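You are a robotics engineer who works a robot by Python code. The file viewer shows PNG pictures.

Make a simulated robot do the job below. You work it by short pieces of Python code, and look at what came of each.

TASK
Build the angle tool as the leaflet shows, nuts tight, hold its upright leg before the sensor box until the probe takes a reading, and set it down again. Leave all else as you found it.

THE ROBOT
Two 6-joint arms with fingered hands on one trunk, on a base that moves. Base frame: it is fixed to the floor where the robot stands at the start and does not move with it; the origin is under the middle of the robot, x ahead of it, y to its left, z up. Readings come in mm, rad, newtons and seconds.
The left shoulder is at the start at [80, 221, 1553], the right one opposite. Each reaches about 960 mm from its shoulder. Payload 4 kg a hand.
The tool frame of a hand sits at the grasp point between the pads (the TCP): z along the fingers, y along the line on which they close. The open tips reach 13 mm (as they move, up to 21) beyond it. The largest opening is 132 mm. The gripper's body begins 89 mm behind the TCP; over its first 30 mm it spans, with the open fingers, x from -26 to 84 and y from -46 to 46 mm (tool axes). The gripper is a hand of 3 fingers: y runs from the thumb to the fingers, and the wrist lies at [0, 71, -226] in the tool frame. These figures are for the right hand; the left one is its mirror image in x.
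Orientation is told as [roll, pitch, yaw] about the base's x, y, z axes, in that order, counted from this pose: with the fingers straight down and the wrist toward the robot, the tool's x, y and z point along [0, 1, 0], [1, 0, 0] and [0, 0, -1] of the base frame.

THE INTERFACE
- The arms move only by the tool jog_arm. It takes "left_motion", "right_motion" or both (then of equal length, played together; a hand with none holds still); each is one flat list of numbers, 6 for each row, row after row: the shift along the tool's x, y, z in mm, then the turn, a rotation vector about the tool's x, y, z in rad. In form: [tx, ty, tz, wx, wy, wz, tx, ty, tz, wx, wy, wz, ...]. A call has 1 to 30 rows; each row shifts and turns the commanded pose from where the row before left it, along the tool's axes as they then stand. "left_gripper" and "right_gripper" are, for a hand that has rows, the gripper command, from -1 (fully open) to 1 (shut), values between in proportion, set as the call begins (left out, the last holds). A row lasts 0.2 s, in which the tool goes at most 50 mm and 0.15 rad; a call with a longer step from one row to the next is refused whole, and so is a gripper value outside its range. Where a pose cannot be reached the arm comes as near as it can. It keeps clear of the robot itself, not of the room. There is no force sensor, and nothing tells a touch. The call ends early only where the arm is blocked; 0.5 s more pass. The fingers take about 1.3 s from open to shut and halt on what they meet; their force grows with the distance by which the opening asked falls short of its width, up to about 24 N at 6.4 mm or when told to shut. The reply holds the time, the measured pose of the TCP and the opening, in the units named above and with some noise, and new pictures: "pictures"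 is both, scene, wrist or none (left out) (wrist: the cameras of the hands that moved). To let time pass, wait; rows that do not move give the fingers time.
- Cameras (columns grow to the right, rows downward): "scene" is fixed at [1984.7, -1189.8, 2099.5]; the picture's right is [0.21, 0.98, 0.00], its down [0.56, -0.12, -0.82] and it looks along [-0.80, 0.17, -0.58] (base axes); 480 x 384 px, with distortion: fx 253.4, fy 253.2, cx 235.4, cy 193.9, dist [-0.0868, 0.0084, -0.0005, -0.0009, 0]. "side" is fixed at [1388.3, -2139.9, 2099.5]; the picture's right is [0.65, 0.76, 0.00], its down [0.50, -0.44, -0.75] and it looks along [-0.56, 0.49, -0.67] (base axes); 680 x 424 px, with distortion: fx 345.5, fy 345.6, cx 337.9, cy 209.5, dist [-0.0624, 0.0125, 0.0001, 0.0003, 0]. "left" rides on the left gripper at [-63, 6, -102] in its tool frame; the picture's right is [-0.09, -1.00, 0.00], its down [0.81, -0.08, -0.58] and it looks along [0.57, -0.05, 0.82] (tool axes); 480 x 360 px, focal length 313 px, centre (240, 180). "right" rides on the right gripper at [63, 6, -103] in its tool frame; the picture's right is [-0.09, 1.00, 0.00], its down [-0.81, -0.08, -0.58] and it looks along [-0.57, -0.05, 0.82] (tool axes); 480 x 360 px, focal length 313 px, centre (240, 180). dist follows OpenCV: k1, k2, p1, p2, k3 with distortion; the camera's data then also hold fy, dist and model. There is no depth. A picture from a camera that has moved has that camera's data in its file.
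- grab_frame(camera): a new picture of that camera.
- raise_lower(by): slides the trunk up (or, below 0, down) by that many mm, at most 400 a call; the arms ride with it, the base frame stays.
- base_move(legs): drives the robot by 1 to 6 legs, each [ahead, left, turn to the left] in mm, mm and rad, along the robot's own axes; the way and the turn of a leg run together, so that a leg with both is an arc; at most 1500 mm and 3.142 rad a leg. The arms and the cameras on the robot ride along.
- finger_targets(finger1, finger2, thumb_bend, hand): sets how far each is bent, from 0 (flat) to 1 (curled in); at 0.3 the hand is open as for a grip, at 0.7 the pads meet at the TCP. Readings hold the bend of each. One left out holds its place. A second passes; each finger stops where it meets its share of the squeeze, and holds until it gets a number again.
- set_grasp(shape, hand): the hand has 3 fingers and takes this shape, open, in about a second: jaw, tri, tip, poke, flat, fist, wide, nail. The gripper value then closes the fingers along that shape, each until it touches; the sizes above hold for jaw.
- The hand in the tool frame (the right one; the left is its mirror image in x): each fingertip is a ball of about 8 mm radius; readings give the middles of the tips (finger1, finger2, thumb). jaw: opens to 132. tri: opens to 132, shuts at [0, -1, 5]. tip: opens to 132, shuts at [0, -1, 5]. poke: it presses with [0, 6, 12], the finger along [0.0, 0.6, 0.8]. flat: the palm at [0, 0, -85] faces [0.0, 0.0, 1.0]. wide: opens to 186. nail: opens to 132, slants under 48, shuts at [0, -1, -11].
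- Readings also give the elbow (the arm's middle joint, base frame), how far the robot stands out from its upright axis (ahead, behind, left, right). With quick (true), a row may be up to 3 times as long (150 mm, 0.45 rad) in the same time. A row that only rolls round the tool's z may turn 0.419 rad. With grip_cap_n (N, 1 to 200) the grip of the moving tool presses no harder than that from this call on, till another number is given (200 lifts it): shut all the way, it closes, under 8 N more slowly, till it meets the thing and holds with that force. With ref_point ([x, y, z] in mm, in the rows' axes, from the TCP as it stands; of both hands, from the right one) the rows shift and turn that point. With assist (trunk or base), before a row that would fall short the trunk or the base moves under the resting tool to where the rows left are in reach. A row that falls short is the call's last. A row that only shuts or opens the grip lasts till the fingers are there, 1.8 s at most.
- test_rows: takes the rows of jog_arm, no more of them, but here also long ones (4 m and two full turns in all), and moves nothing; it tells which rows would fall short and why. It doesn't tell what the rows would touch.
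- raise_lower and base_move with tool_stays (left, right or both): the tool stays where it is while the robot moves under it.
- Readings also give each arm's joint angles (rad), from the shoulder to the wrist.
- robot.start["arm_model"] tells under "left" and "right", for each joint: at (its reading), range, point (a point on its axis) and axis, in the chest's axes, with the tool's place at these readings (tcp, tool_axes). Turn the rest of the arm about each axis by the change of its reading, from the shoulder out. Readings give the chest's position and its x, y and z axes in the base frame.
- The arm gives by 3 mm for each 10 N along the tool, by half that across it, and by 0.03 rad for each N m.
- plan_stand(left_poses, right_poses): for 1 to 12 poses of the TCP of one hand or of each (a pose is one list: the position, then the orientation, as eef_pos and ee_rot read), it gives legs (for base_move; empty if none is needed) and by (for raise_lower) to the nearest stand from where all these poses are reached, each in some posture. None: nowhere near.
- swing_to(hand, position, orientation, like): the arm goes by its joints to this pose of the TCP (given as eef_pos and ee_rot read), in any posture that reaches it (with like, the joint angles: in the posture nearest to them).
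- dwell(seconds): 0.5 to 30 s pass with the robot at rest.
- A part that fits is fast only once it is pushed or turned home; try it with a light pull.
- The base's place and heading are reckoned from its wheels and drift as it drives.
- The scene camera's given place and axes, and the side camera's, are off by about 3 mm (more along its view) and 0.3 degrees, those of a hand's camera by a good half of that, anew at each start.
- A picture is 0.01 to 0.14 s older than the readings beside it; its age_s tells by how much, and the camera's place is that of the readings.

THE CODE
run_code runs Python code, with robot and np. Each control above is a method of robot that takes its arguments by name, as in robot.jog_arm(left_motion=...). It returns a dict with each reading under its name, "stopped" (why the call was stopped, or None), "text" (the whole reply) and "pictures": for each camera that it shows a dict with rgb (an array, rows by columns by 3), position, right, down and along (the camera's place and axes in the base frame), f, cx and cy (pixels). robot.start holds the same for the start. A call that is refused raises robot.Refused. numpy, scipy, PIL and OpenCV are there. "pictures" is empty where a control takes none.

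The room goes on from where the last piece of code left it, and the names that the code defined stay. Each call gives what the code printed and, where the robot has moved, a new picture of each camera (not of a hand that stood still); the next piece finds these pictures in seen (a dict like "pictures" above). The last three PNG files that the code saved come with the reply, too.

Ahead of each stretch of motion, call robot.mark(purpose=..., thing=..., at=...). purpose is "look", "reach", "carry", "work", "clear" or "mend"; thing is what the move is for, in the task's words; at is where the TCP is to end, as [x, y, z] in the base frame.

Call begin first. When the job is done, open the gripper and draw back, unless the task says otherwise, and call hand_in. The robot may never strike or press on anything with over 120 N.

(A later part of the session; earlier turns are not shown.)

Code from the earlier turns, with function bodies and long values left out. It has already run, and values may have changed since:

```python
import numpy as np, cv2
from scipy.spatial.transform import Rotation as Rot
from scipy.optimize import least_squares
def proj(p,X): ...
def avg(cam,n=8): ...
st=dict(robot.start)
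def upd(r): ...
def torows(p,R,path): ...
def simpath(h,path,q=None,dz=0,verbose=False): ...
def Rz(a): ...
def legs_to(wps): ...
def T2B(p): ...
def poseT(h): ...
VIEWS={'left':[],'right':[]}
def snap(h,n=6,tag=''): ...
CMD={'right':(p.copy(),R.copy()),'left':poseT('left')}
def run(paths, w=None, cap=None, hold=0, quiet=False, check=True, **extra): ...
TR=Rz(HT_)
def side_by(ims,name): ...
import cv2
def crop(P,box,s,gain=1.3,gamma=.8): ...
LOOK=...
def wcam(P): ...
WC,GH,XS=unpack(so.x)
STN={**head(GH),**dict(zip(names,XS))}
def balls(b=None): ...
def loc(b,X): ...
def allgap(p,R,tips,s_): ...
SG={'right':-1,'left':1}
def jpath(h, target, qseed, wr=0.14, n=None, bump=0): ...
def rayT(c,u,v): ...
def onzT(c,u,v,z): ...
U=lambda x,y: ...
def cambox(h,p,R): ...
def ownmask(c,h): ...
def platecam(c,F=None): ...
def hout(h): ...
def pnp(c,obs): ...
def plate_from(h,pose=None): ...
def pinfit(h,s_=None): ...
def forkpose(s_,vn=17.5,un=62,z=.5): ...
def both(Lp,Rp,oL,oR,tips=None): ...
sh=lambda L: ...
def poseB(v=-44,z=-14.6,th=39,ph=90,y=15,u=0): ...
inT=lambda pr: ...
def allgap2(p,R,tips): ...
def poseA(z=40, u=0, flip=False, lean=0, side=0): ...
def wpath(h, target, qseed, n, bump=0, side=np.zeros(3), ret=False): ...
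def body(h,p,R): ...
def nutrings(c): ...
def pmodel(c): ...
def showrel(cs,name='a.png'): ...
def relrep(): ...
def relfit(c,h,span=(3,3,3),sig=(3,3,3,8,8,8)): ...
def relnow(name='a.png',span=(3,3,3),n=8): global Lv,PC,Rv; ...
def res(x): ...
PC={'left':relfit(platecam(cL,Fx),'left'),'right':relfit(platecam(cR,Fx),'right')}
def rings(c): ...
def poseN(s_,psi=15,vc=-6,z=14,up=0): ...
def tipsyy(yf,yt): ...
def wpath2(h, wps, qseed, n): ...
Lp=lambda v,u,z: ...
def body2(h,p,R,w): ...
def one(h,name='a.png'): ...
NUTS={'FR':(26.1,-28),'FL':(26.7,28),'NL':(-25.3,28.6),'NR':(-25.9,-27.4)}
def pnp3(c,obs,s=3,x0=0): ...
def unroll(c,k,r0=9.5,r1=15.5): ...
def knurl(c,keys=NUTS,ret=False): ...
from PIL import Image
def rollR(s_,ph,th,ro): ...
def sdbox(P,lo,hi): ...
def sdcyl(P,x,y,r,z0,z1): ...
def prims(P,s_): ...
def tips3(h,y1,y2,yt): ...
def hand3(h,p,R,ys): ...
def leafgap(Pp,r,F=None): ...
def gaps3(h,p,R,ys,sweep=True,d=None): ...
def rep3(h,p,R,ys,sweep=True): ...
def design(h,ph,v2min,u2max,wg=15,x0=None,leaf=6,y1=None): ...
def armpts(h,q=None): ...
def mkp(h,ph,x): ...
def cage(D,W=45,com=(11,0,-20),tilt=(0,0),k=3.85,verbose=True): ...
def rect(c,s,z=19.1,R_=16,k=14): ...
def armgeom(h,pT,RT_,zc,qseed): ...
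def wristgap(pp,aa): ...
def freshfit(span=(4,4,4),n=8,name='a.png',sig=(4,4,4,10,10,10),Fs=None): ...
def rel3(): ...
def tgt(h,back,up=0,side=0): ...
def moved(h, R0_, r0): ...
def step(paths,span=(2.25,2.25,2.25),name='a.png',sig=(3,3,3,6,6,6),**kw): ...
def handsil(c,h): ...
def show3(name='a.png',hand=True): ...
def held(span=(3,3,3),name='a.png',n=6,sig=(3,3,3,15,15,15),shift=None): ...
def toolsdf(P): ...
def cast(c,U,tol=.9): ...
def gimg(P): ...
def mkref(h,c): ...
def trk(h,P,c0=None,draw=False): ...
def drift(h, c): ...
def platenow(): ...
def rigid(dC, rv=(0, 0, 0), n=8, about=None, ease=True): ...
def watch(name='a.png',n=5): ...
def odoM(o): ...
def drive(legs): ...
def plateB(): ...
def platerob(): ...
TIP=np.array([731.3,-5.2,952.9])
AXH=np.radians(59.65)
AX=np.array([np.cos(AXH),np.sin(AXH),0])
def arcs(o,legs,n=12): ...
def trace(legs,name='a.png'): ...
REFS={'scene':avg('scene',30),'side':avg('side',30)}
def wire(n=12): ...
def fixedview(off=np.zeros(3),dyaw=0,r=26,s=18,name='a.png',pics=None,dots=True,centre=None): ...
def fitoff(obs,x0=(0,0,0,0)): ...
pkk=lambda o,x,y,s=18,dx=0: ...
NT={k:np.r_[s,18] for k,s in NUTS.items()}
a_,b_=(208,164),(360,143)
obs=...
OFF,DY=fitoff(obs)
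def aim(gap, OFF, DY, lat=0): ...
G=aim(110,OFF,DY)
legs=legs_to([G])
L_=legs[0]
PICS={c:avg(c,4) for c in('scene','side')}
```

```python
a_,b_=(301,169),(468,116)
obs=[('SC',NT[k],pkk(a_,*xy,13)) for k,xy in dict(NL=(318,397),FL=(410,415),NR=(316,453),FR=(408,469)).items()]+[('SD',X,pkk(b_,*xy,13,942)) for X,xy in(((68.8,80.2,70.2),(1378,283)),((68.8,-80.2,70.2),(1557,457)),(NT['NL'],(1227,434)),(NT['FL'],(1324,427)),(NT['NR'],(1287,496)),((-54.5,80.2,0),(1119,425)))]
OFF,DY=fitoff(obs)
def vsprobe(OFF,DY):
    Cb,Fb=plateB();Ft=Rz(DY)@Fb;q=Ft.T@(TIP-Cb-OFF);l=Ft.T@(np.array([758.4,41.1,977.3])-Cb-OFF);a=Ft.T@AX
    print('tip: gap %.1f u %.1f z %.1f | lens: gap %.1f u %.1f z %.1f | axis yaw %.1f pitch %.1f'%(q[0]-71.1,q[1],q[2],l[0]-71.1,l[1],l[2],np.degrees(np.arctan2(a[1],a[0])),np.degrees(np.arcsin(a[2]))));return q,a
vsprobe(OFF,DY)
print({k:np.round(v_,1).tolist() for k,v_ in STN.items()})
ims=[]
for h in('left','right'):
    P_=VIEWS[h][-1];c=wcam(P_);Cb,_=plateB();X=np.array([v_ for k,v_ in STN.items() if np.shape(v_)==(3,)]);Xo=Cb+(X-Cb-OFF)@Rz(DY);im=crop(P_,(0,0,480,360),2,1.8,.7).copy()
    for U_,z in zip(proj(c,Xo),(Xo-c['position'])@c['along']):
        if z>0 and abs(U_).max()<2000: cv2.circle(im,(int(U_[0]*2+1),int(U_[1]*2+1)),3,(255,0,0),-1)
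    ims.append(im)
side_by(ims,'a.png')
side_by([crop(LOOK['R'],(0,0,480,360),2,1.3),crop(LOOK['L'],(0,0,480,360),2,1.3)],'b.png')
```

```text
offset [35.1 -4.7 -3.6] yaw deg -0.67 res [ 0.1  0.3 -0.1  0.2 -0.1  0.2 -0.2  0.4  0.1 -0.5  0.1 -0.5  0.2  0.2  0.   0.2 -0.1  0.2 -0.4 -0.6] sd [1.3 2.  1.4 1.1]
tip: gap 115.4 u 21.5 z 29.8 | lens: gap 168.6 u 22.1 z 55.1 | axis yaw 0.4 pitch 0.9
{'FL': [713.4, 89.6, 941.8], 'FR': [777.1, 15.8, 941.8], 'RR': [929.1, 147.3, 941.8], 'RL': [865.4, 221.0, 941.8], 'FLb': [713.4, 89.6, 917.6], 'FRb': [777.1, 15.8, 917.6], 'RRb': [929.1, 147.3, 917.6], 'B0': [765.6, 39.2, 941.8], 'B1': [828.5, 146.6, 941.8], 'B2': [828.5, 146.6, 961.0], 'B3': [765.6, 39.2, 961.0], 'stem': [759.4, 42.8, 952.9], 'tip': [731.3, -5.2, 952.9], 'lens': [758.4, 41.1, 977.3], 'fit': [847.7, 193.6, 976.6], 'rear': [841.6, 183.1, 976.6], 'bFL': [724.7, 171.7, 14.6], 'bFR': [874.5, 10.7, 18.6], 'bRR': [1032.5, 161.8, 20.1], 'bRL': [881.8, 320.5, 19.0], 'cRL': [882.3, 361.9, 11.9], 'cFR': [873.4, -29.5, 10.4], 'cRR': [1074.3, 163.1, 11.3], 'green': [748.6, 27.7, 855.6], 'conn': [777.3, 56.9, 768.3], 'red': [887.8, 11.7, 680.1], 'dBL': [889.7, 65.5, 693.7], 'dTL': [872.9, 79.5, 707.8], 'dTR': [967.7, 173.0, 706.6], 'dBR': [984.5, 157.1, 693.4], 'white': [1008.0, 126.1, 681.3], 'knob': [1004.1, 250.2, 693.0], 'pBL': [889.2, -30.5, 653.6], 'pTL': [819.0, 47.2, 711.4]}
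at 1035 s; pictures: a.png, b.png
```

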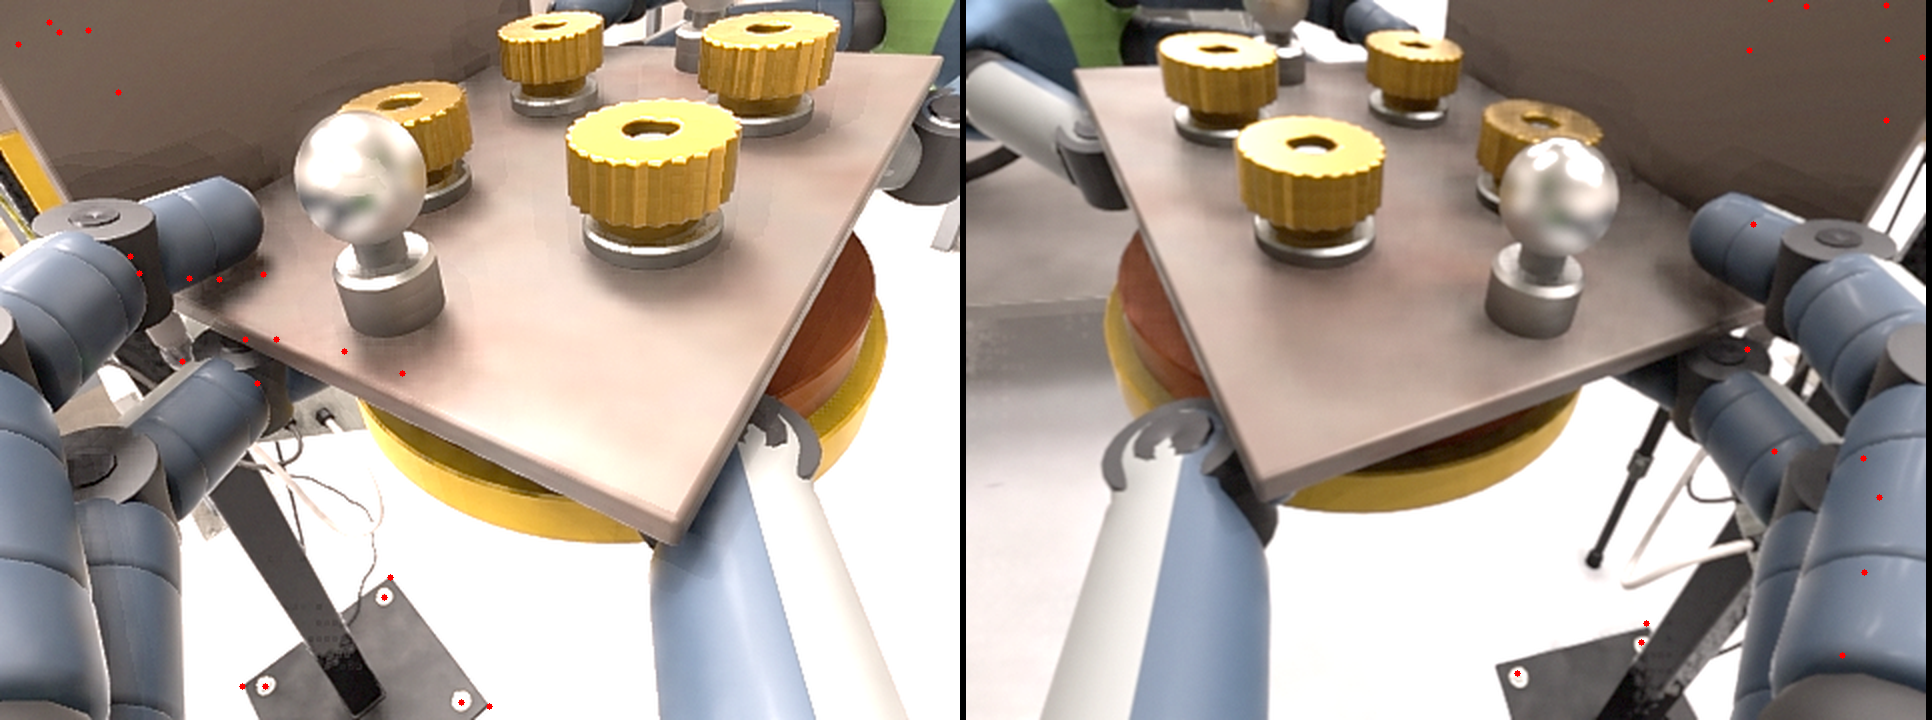

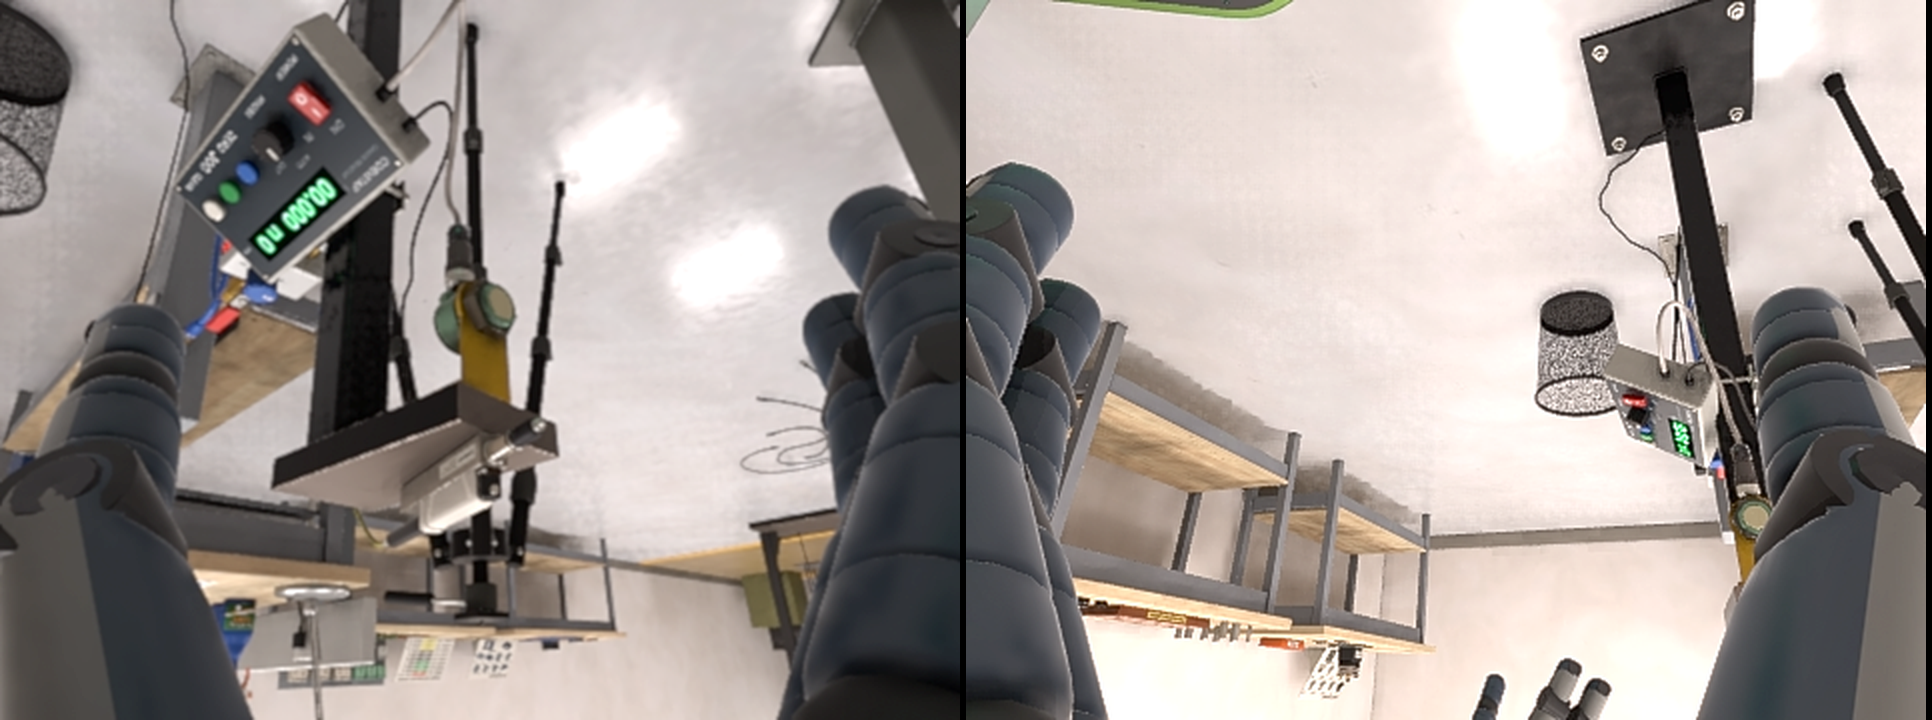

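```python
im=crop(LOOK['R'],(110,90,320,310),6,1.25)[::-1,::-1];Image.fromarray(im).save('a.png')
side_by([crop(REFS['scene'],(345,195,405,265),14,1.2),crop(REFS['side'],(510,130,575,205),13,1.2)],'b.png')
```

```text
at 1035 s; pictures: a.png, b.png
```

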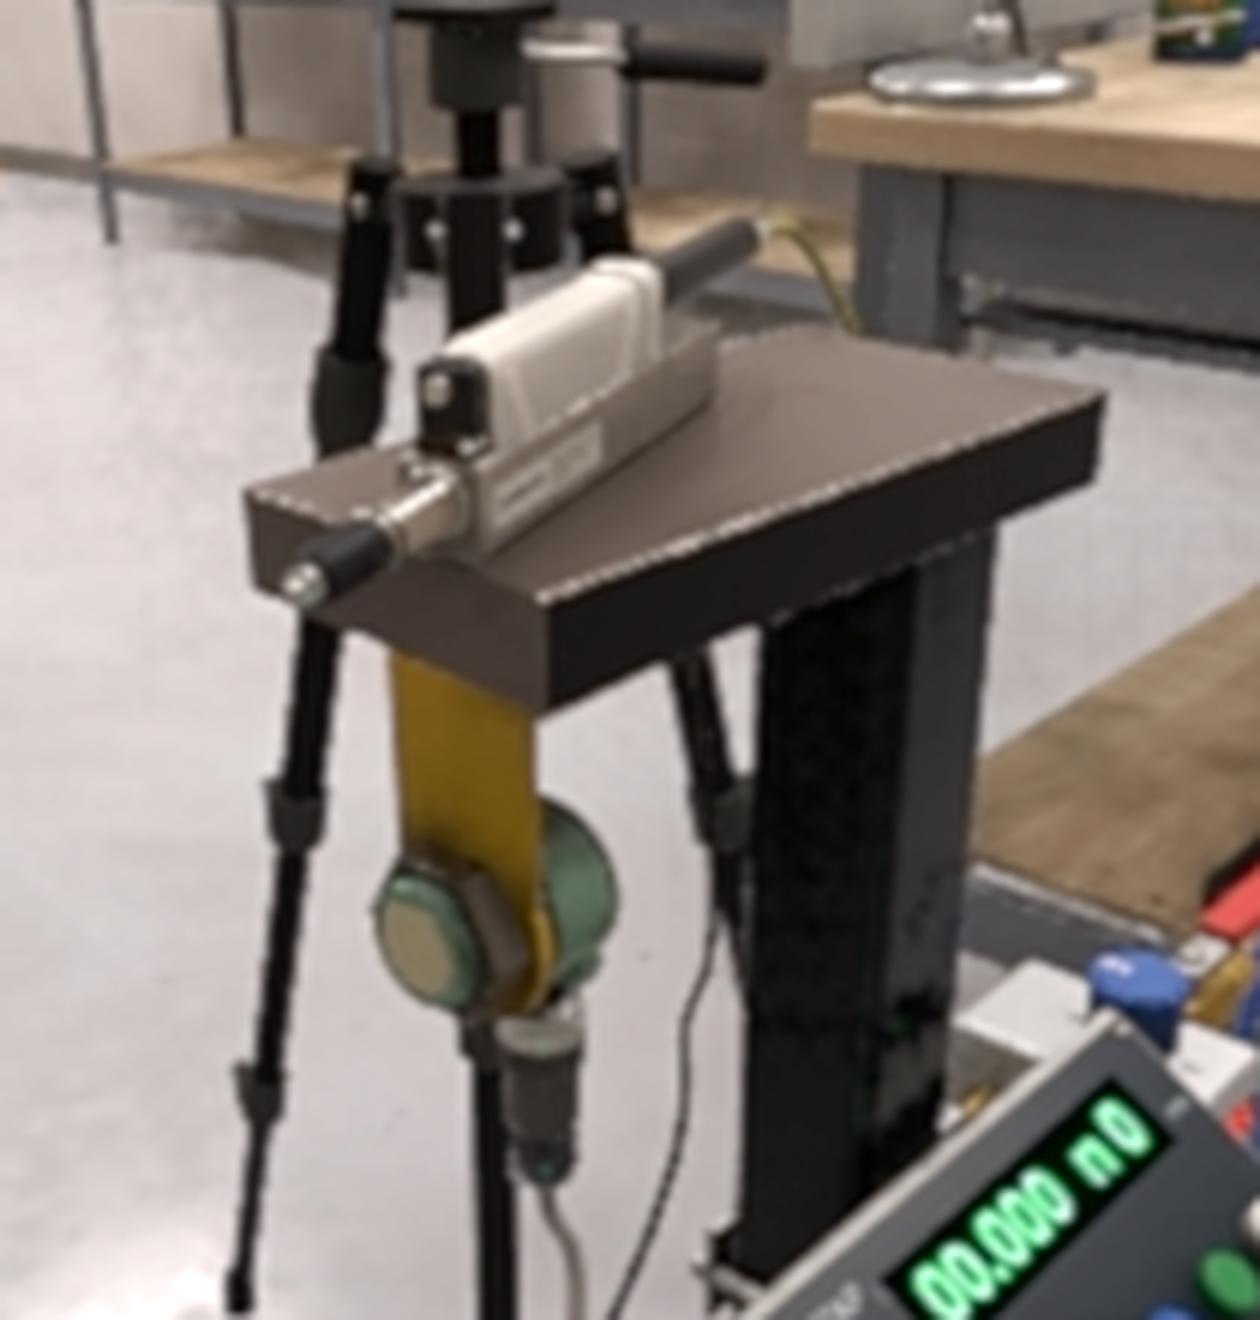

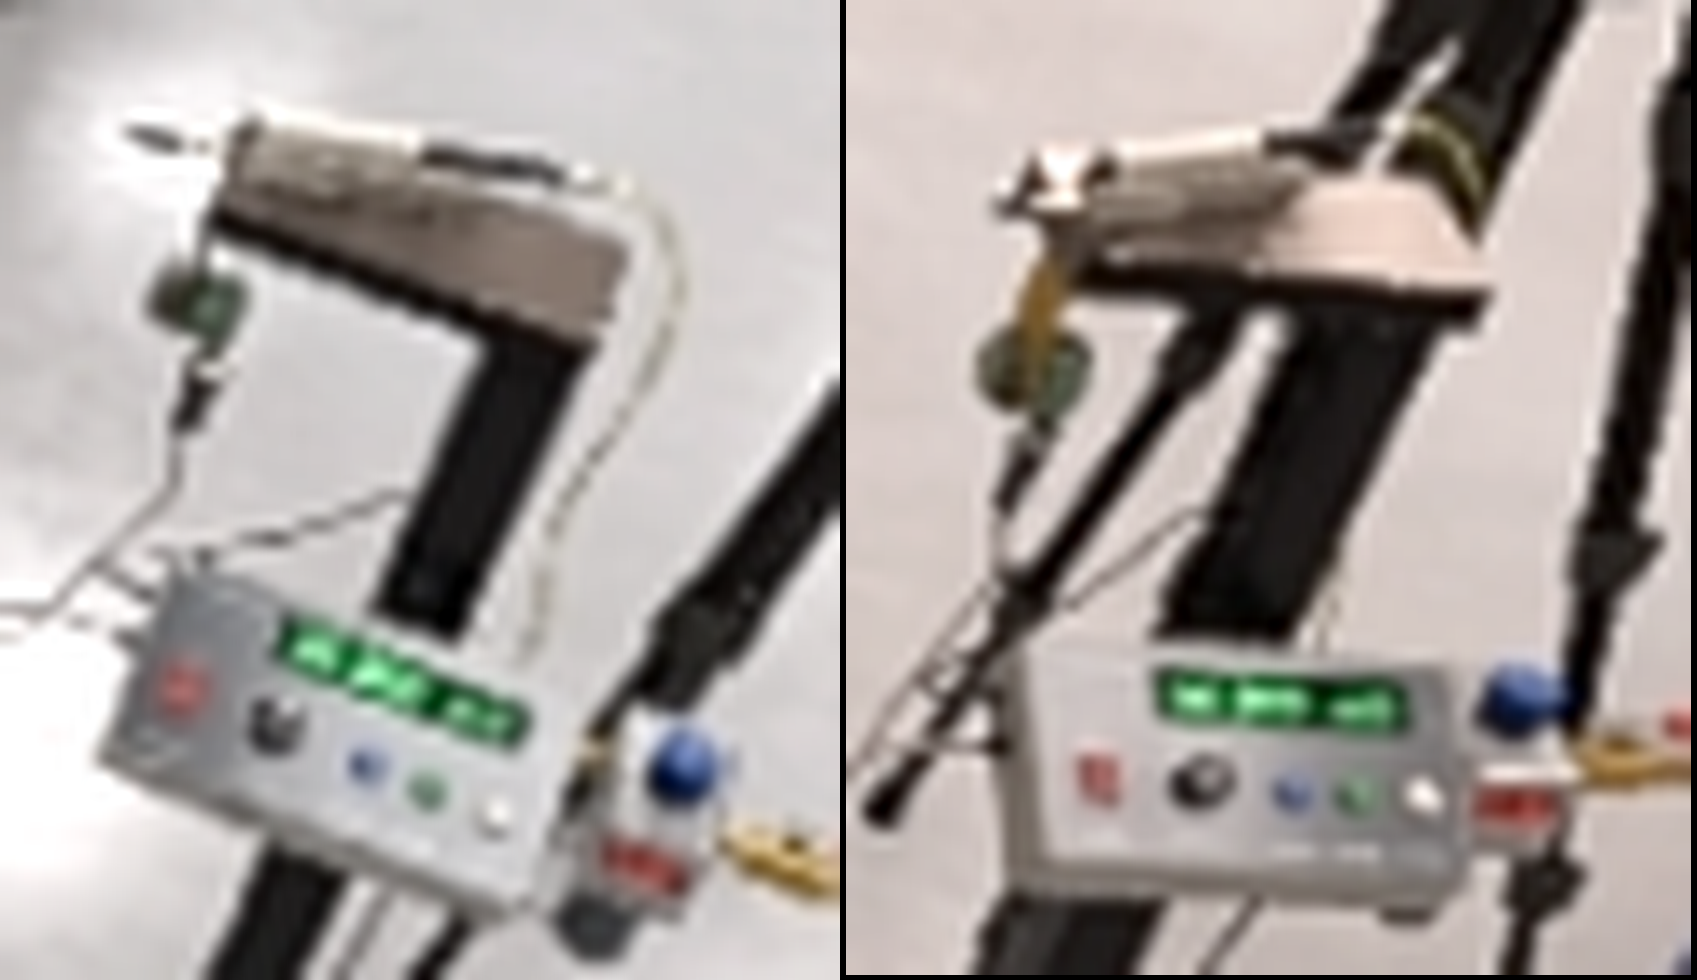

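```python
def BtoTd(d): return TR.T@np.array(d,float)
def goal_shift(gap,u=0,z=None):
    Cb,Fb=plateB();Ft=Rz(DY)@Fb;d=TIP-Cb-OFF;L_=np.array([-AX[1],AX[0],0])
    dz=0 if z is None else d[2]-z
    return BtoTd(Rz(-DY)@(AX*(d@AX-71.1-gap)+L_*(d@L_-u)+[0,0,dz]))
Cn,Fn=platenow();dC=goal_shift(20,0);paths=rigid(dC,Fn@np.array([0,-1.2,0]),n=16);print(dC,np.degrees(Rot.from_matrix(Fn).as_euler('xyz')))
for h in SG: print(simpath(h,[(T2B(a),TR@b) for a,b in paths[h]]))
tx=robot.test_rows(**{h+'_motion':torows(*CMD[h],paths[h]) for h in SG})['text'];print(tx.split('\n')[0])
def station(name='b.png',n=3,pics=None):
    global PICS
    PICS=pics or {c:avg(c,n) for c in('scene','side')}
    side_by([crop(PICS['scene'],(335,192,405,262),13,1.2),crop(PICS['side'],(500,128,570,198),13,1.2)],name)
def dispdiff(P_=None):
    P_=P_ or PICS;o=[]
    for c,b in(('scene',(364,238,384,250)),('side',(533,179,554,188))):
        g=lambda p:(lambda a:a/np.median(p['rgb'][b[1]+8:b[3]+10,b[0]:b[2]].astype(float)))(p['rgb'][b[1]:b[3],b[0]:b[2],1].astype(float))
        o.append(round(float(np.sqrt(np.mean((g(P_[c])-g(REFS[c]))**2))),3))
    return o
print('display diff before',dispdiff())
if 'short' not in tx:
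    robot.mark(purpose='work',thing='angle tool leg before the sensor box',at=T2B(paths['right'][-1][0]).tolist())
    run(paths,quiet=True);station();print(st['time'],dispdiff());watch(name=None,n=2);vsprobe(OFF,DY)
```

```text
[-86.62 -45.99   0.  ] [   0.31    0.95 -164.25]
([np.float64(0.28), np.float64(0.28), np.float64(0.29), np.float64(0.29), np.float64(0.3), np.float64(0.3), np.float64(0.31), np.float64(0.32), np.float64(0.32), np.float64(0.33), np.float64(0.34), np.float64(0.34), np.float64(0.35), np.float64(0.35), np.float64(0.35), np.float64(0.35)], array([ 0.17,  0.29,  0.  ,  1.14,  1.34, -1.66, -0.29]))
([np.float64(0.19), np.float64(0.19), np.float64(0.2), np.float64(0.2), np.float64(0.2), np.float64(0.21), np.float64(0.21), np.float64(0.22), np.float64(0.23), np.float64(0.23), np.float64(0.24), np.float64(0.25), np.float64(0.26), np.float64(0.26), np.float64(0.27), np.float64(0.27)], array([ 0.02,  0.65,  0.  ,  0.57,  1.25, -1.74, -0.56]))
every row is in reach
display diff before [0.007, 0.011]
1039.2 [0.064, 0.111]
right at pin [ 2.7  0.8 -1.6] rot [-1.   2.1  2.2] n (20, 135) | plate [-1556.2  -712.    924.1] [   0.1    0.5 -164.1] tips y [54.4, 33.6, -10.6] r-c [  2.1   8.4 -10.7]
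left at pin [0.5 1.  0.2] rot [1.2 1.3 1.2] n (27, 149) | plate [-1556.6  -713.    923.4] [   0.2    0.8 -164.5] tips y [45.7, 22.4, -5.8] r-c [  4.3   3.6 -11.9]
t 1039.2 odo [391.2, -682.8, 1.245] zc 1391.0
tip: gap 19.5 u -0.6 z 33.8 | lens: gap 72.9 u -0.1 z 58.7 | axis yaw 0.4 pitch 0.6
at 1039 s; pictures: scene, right, left, side, b.png
```

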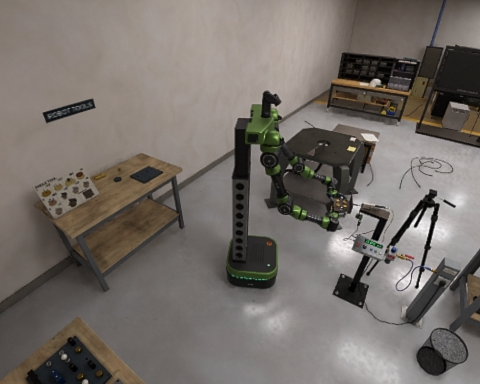

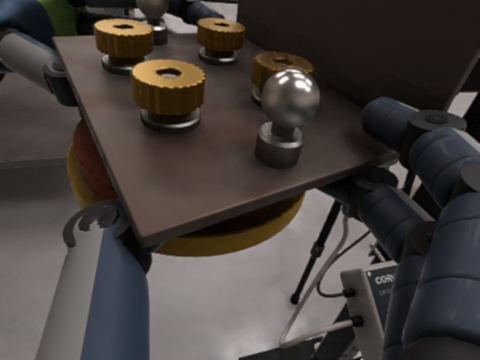

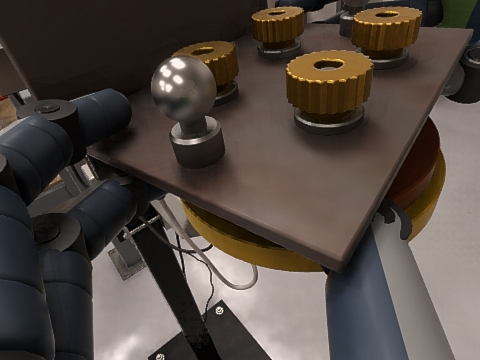

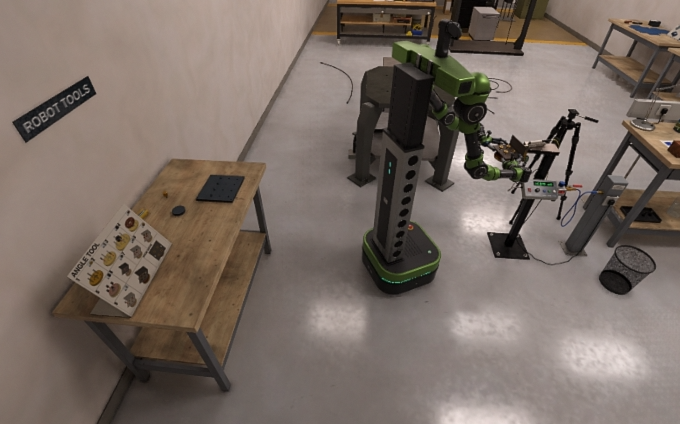

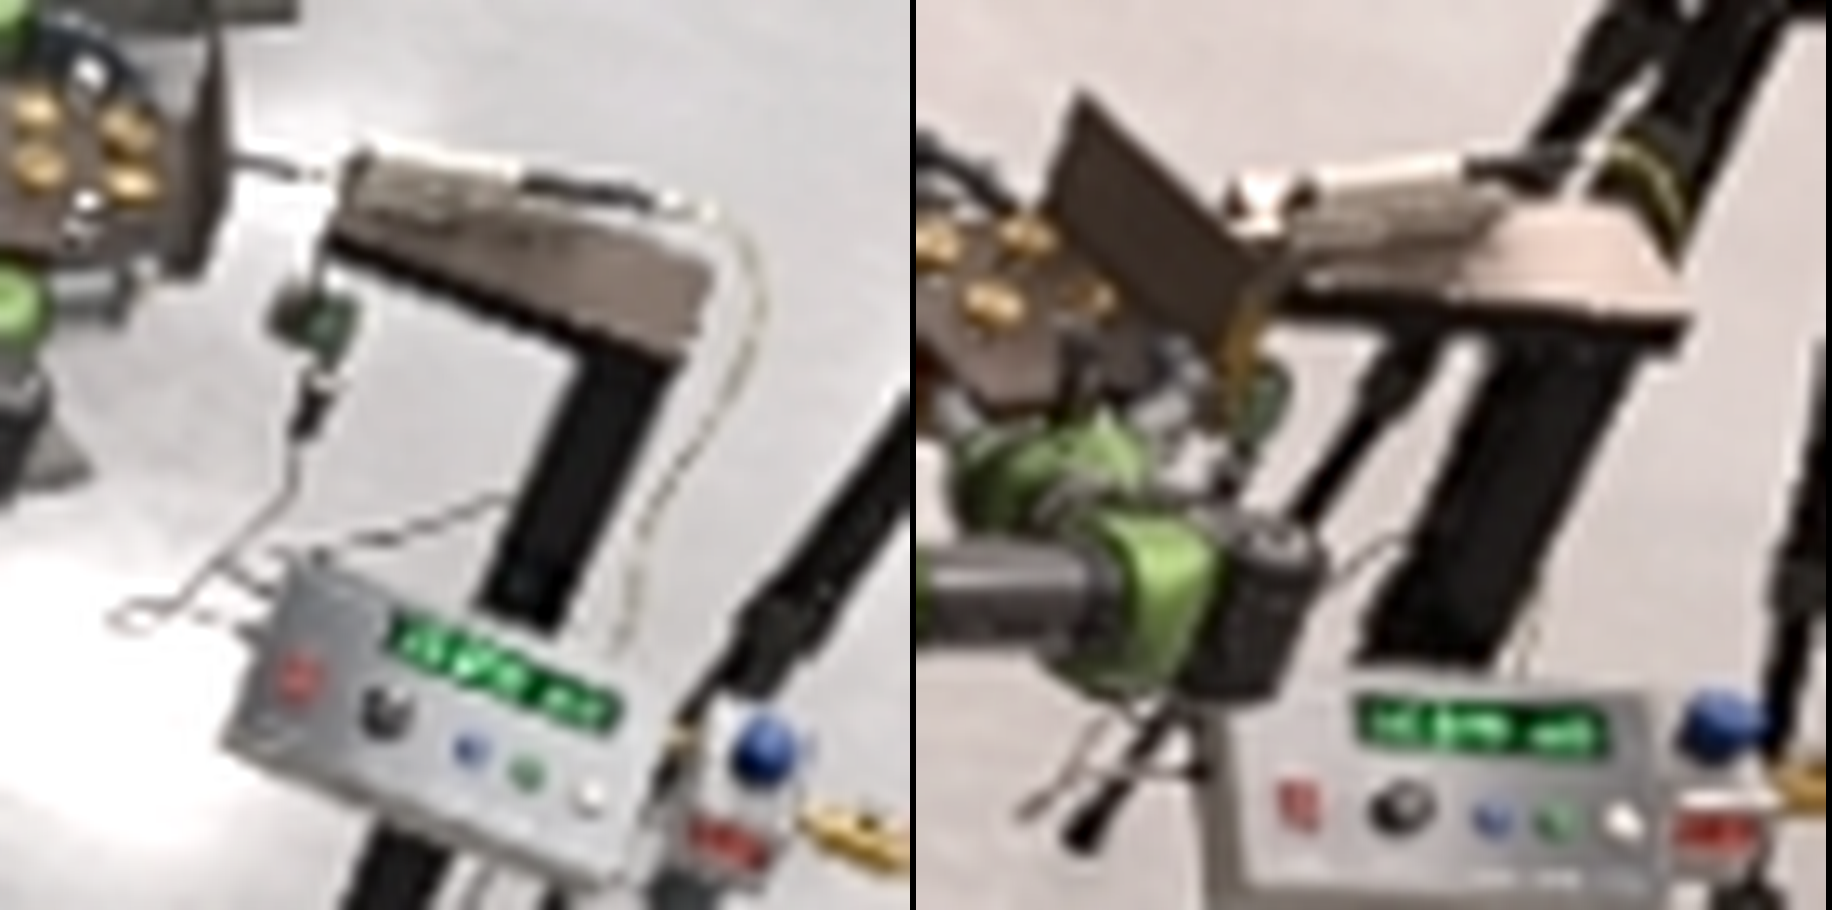

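```python
LOG=[(st['time'],PICS)]
for k in range(4):
    upd(robot.dwell(seconds=.7));P_={c:avg(c,3) for c in('scene','side')};LOG.append((st['time'],P_));print(st['time'],dispdiff(P_))
def strip(P_):
    a=crop(P_['scene'],(343,197,373,213),12,1.2);b=crop(P_['scene'],(362,236,386,252),12,1.);c=crop(P_['side'],(530,176,558,192),12,1.)
    out=[a,b,c]
    for cam,bx in(('scene',(362,236,386,252)),('side',(530,176,558,192))):
        g=lambda p:p['rgb'][bx[1]:bx[3],bx[0]:bx[2],1]/np.median(p['rgb'][bx[1]+10:bx[3]+8,bx[0]:bx[2],1].astype(float))
        d=np.clip(128+400*(g(P_[cam])-g(REFS[cam])),0,255).astype(np.uint8);out.append(np.repeat(np.repeat(np.repeat(d,12,0),12,1)[...,None],3,2))
    return np.hstack(out)
Image.fromarray(np.vstack([strip(REFS)]+[strip(p) for t,p in LOG])).save('a.png')
```

```text
1039.9 [0.072, 0.143]
1040.6 [0.072, 0.143]
1041.3 [0.072, 0.144]
1042.0 [0.071, 0.143]
at 1042 s; pictures: scene, side, a.png
```

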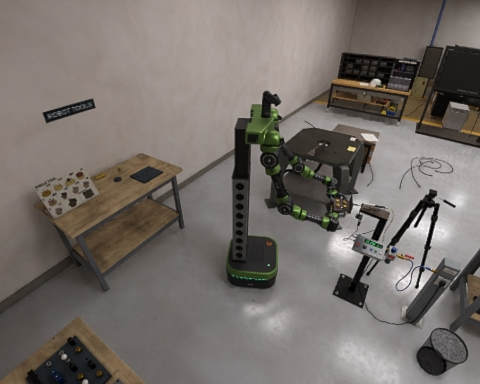

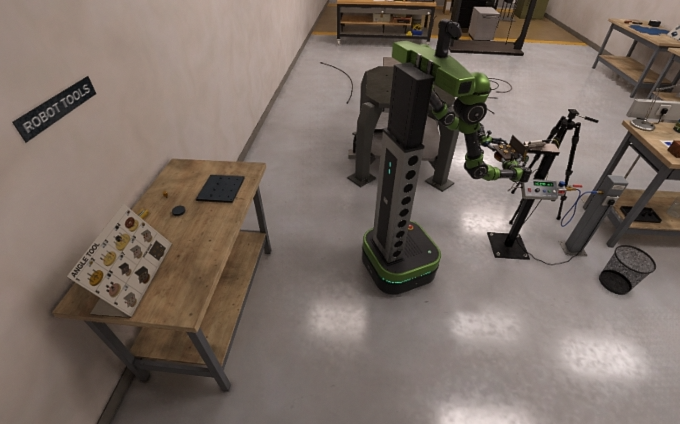

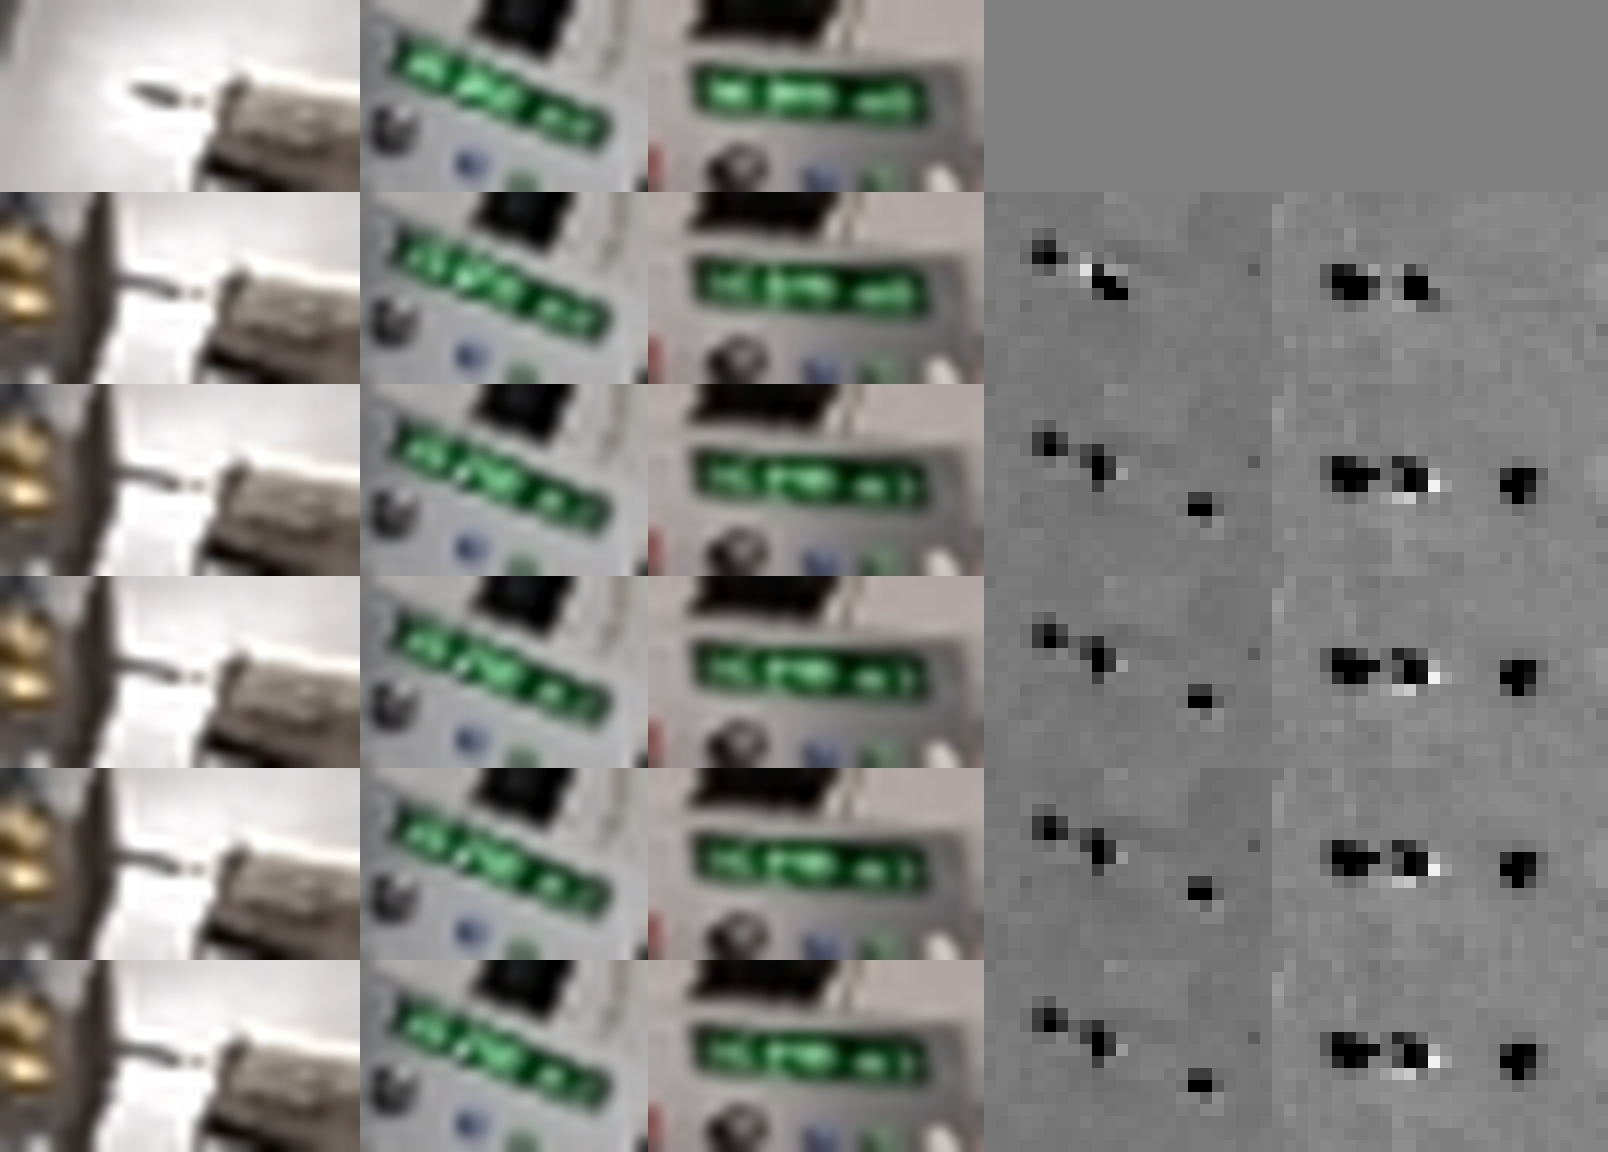

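```python
READ=dict(t=st['time'],pics=LOG[-1][1])
robot.mark(purpose='carry',thing='angle tool',at=T2B(np.array([140,205,858.])).tolist())
Cn,Fn=platenow();paths=rigid(-dC,Fn@np.array([0,.3,0]),n=13)
run(paths,quiet=True);station('b.png');print(st['time'],dispdiff())
def watch2(name='a.png',n=4,span=(2.25,2.25,1.5)):
    for h in SG:
        c=relfit(dict(PC[h],img=snap(h,n)),h,span,(3,3,3,15,15,15));c['q']='-';PC[h]=c;C1,F1=plate_from(h)
        print(h,drift(h,c),'| plate',C1.round(1),np.degrees(Rot.from_matrix(F1).as_euler('xyz')).round(1),'tips y',[t[1] for t in st[h+'_fingertips']],'r-c',(poseT(h)[0]-CMD[h][0]).round(1))
    if name: show3(name,False)
watch2();Image.fromarray(np.vstack([strip(REFS),strip(READ['pics']),strip(PICS)])).save('c.png')
```

```text
1045.1 [0.071, 0.141]
right fit [ 0.7  0.4  0.5 -1.9 -4.5 -4.4] [0.13 0.08 0.13 0.81 1.06 0.97] (0.27, 110)
right at pin [ 2.4  0.1 -1.8] rot [-0.9  2.1  1.9] n - | plate [-1469.2  -666.8   926.7] [   0.3    0.5 -164.7] tips y [54.4, 33.7, -9.9] r-c [ 3.1  7.  -8.1]
left fit [ 0.2 -0.6  0.9 -6.5 -0.1 -0.4] [0.11 0.06 0.12 0.79 0.89 0.67] (0.37, 120)
left at pin [ 0.4  1.2 -0.1] rot [0.9 1.1 1.1] n - | plate [-1470.9  -667.3   925.9] [  -0.     0.8 -164.4] tips y [45.7, 22.4, -5.8] r-c [ 3.4  3.5 -9.3]
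at 1045 s; pictures: scene, right, left, side, b.png, a.png, c.png
```

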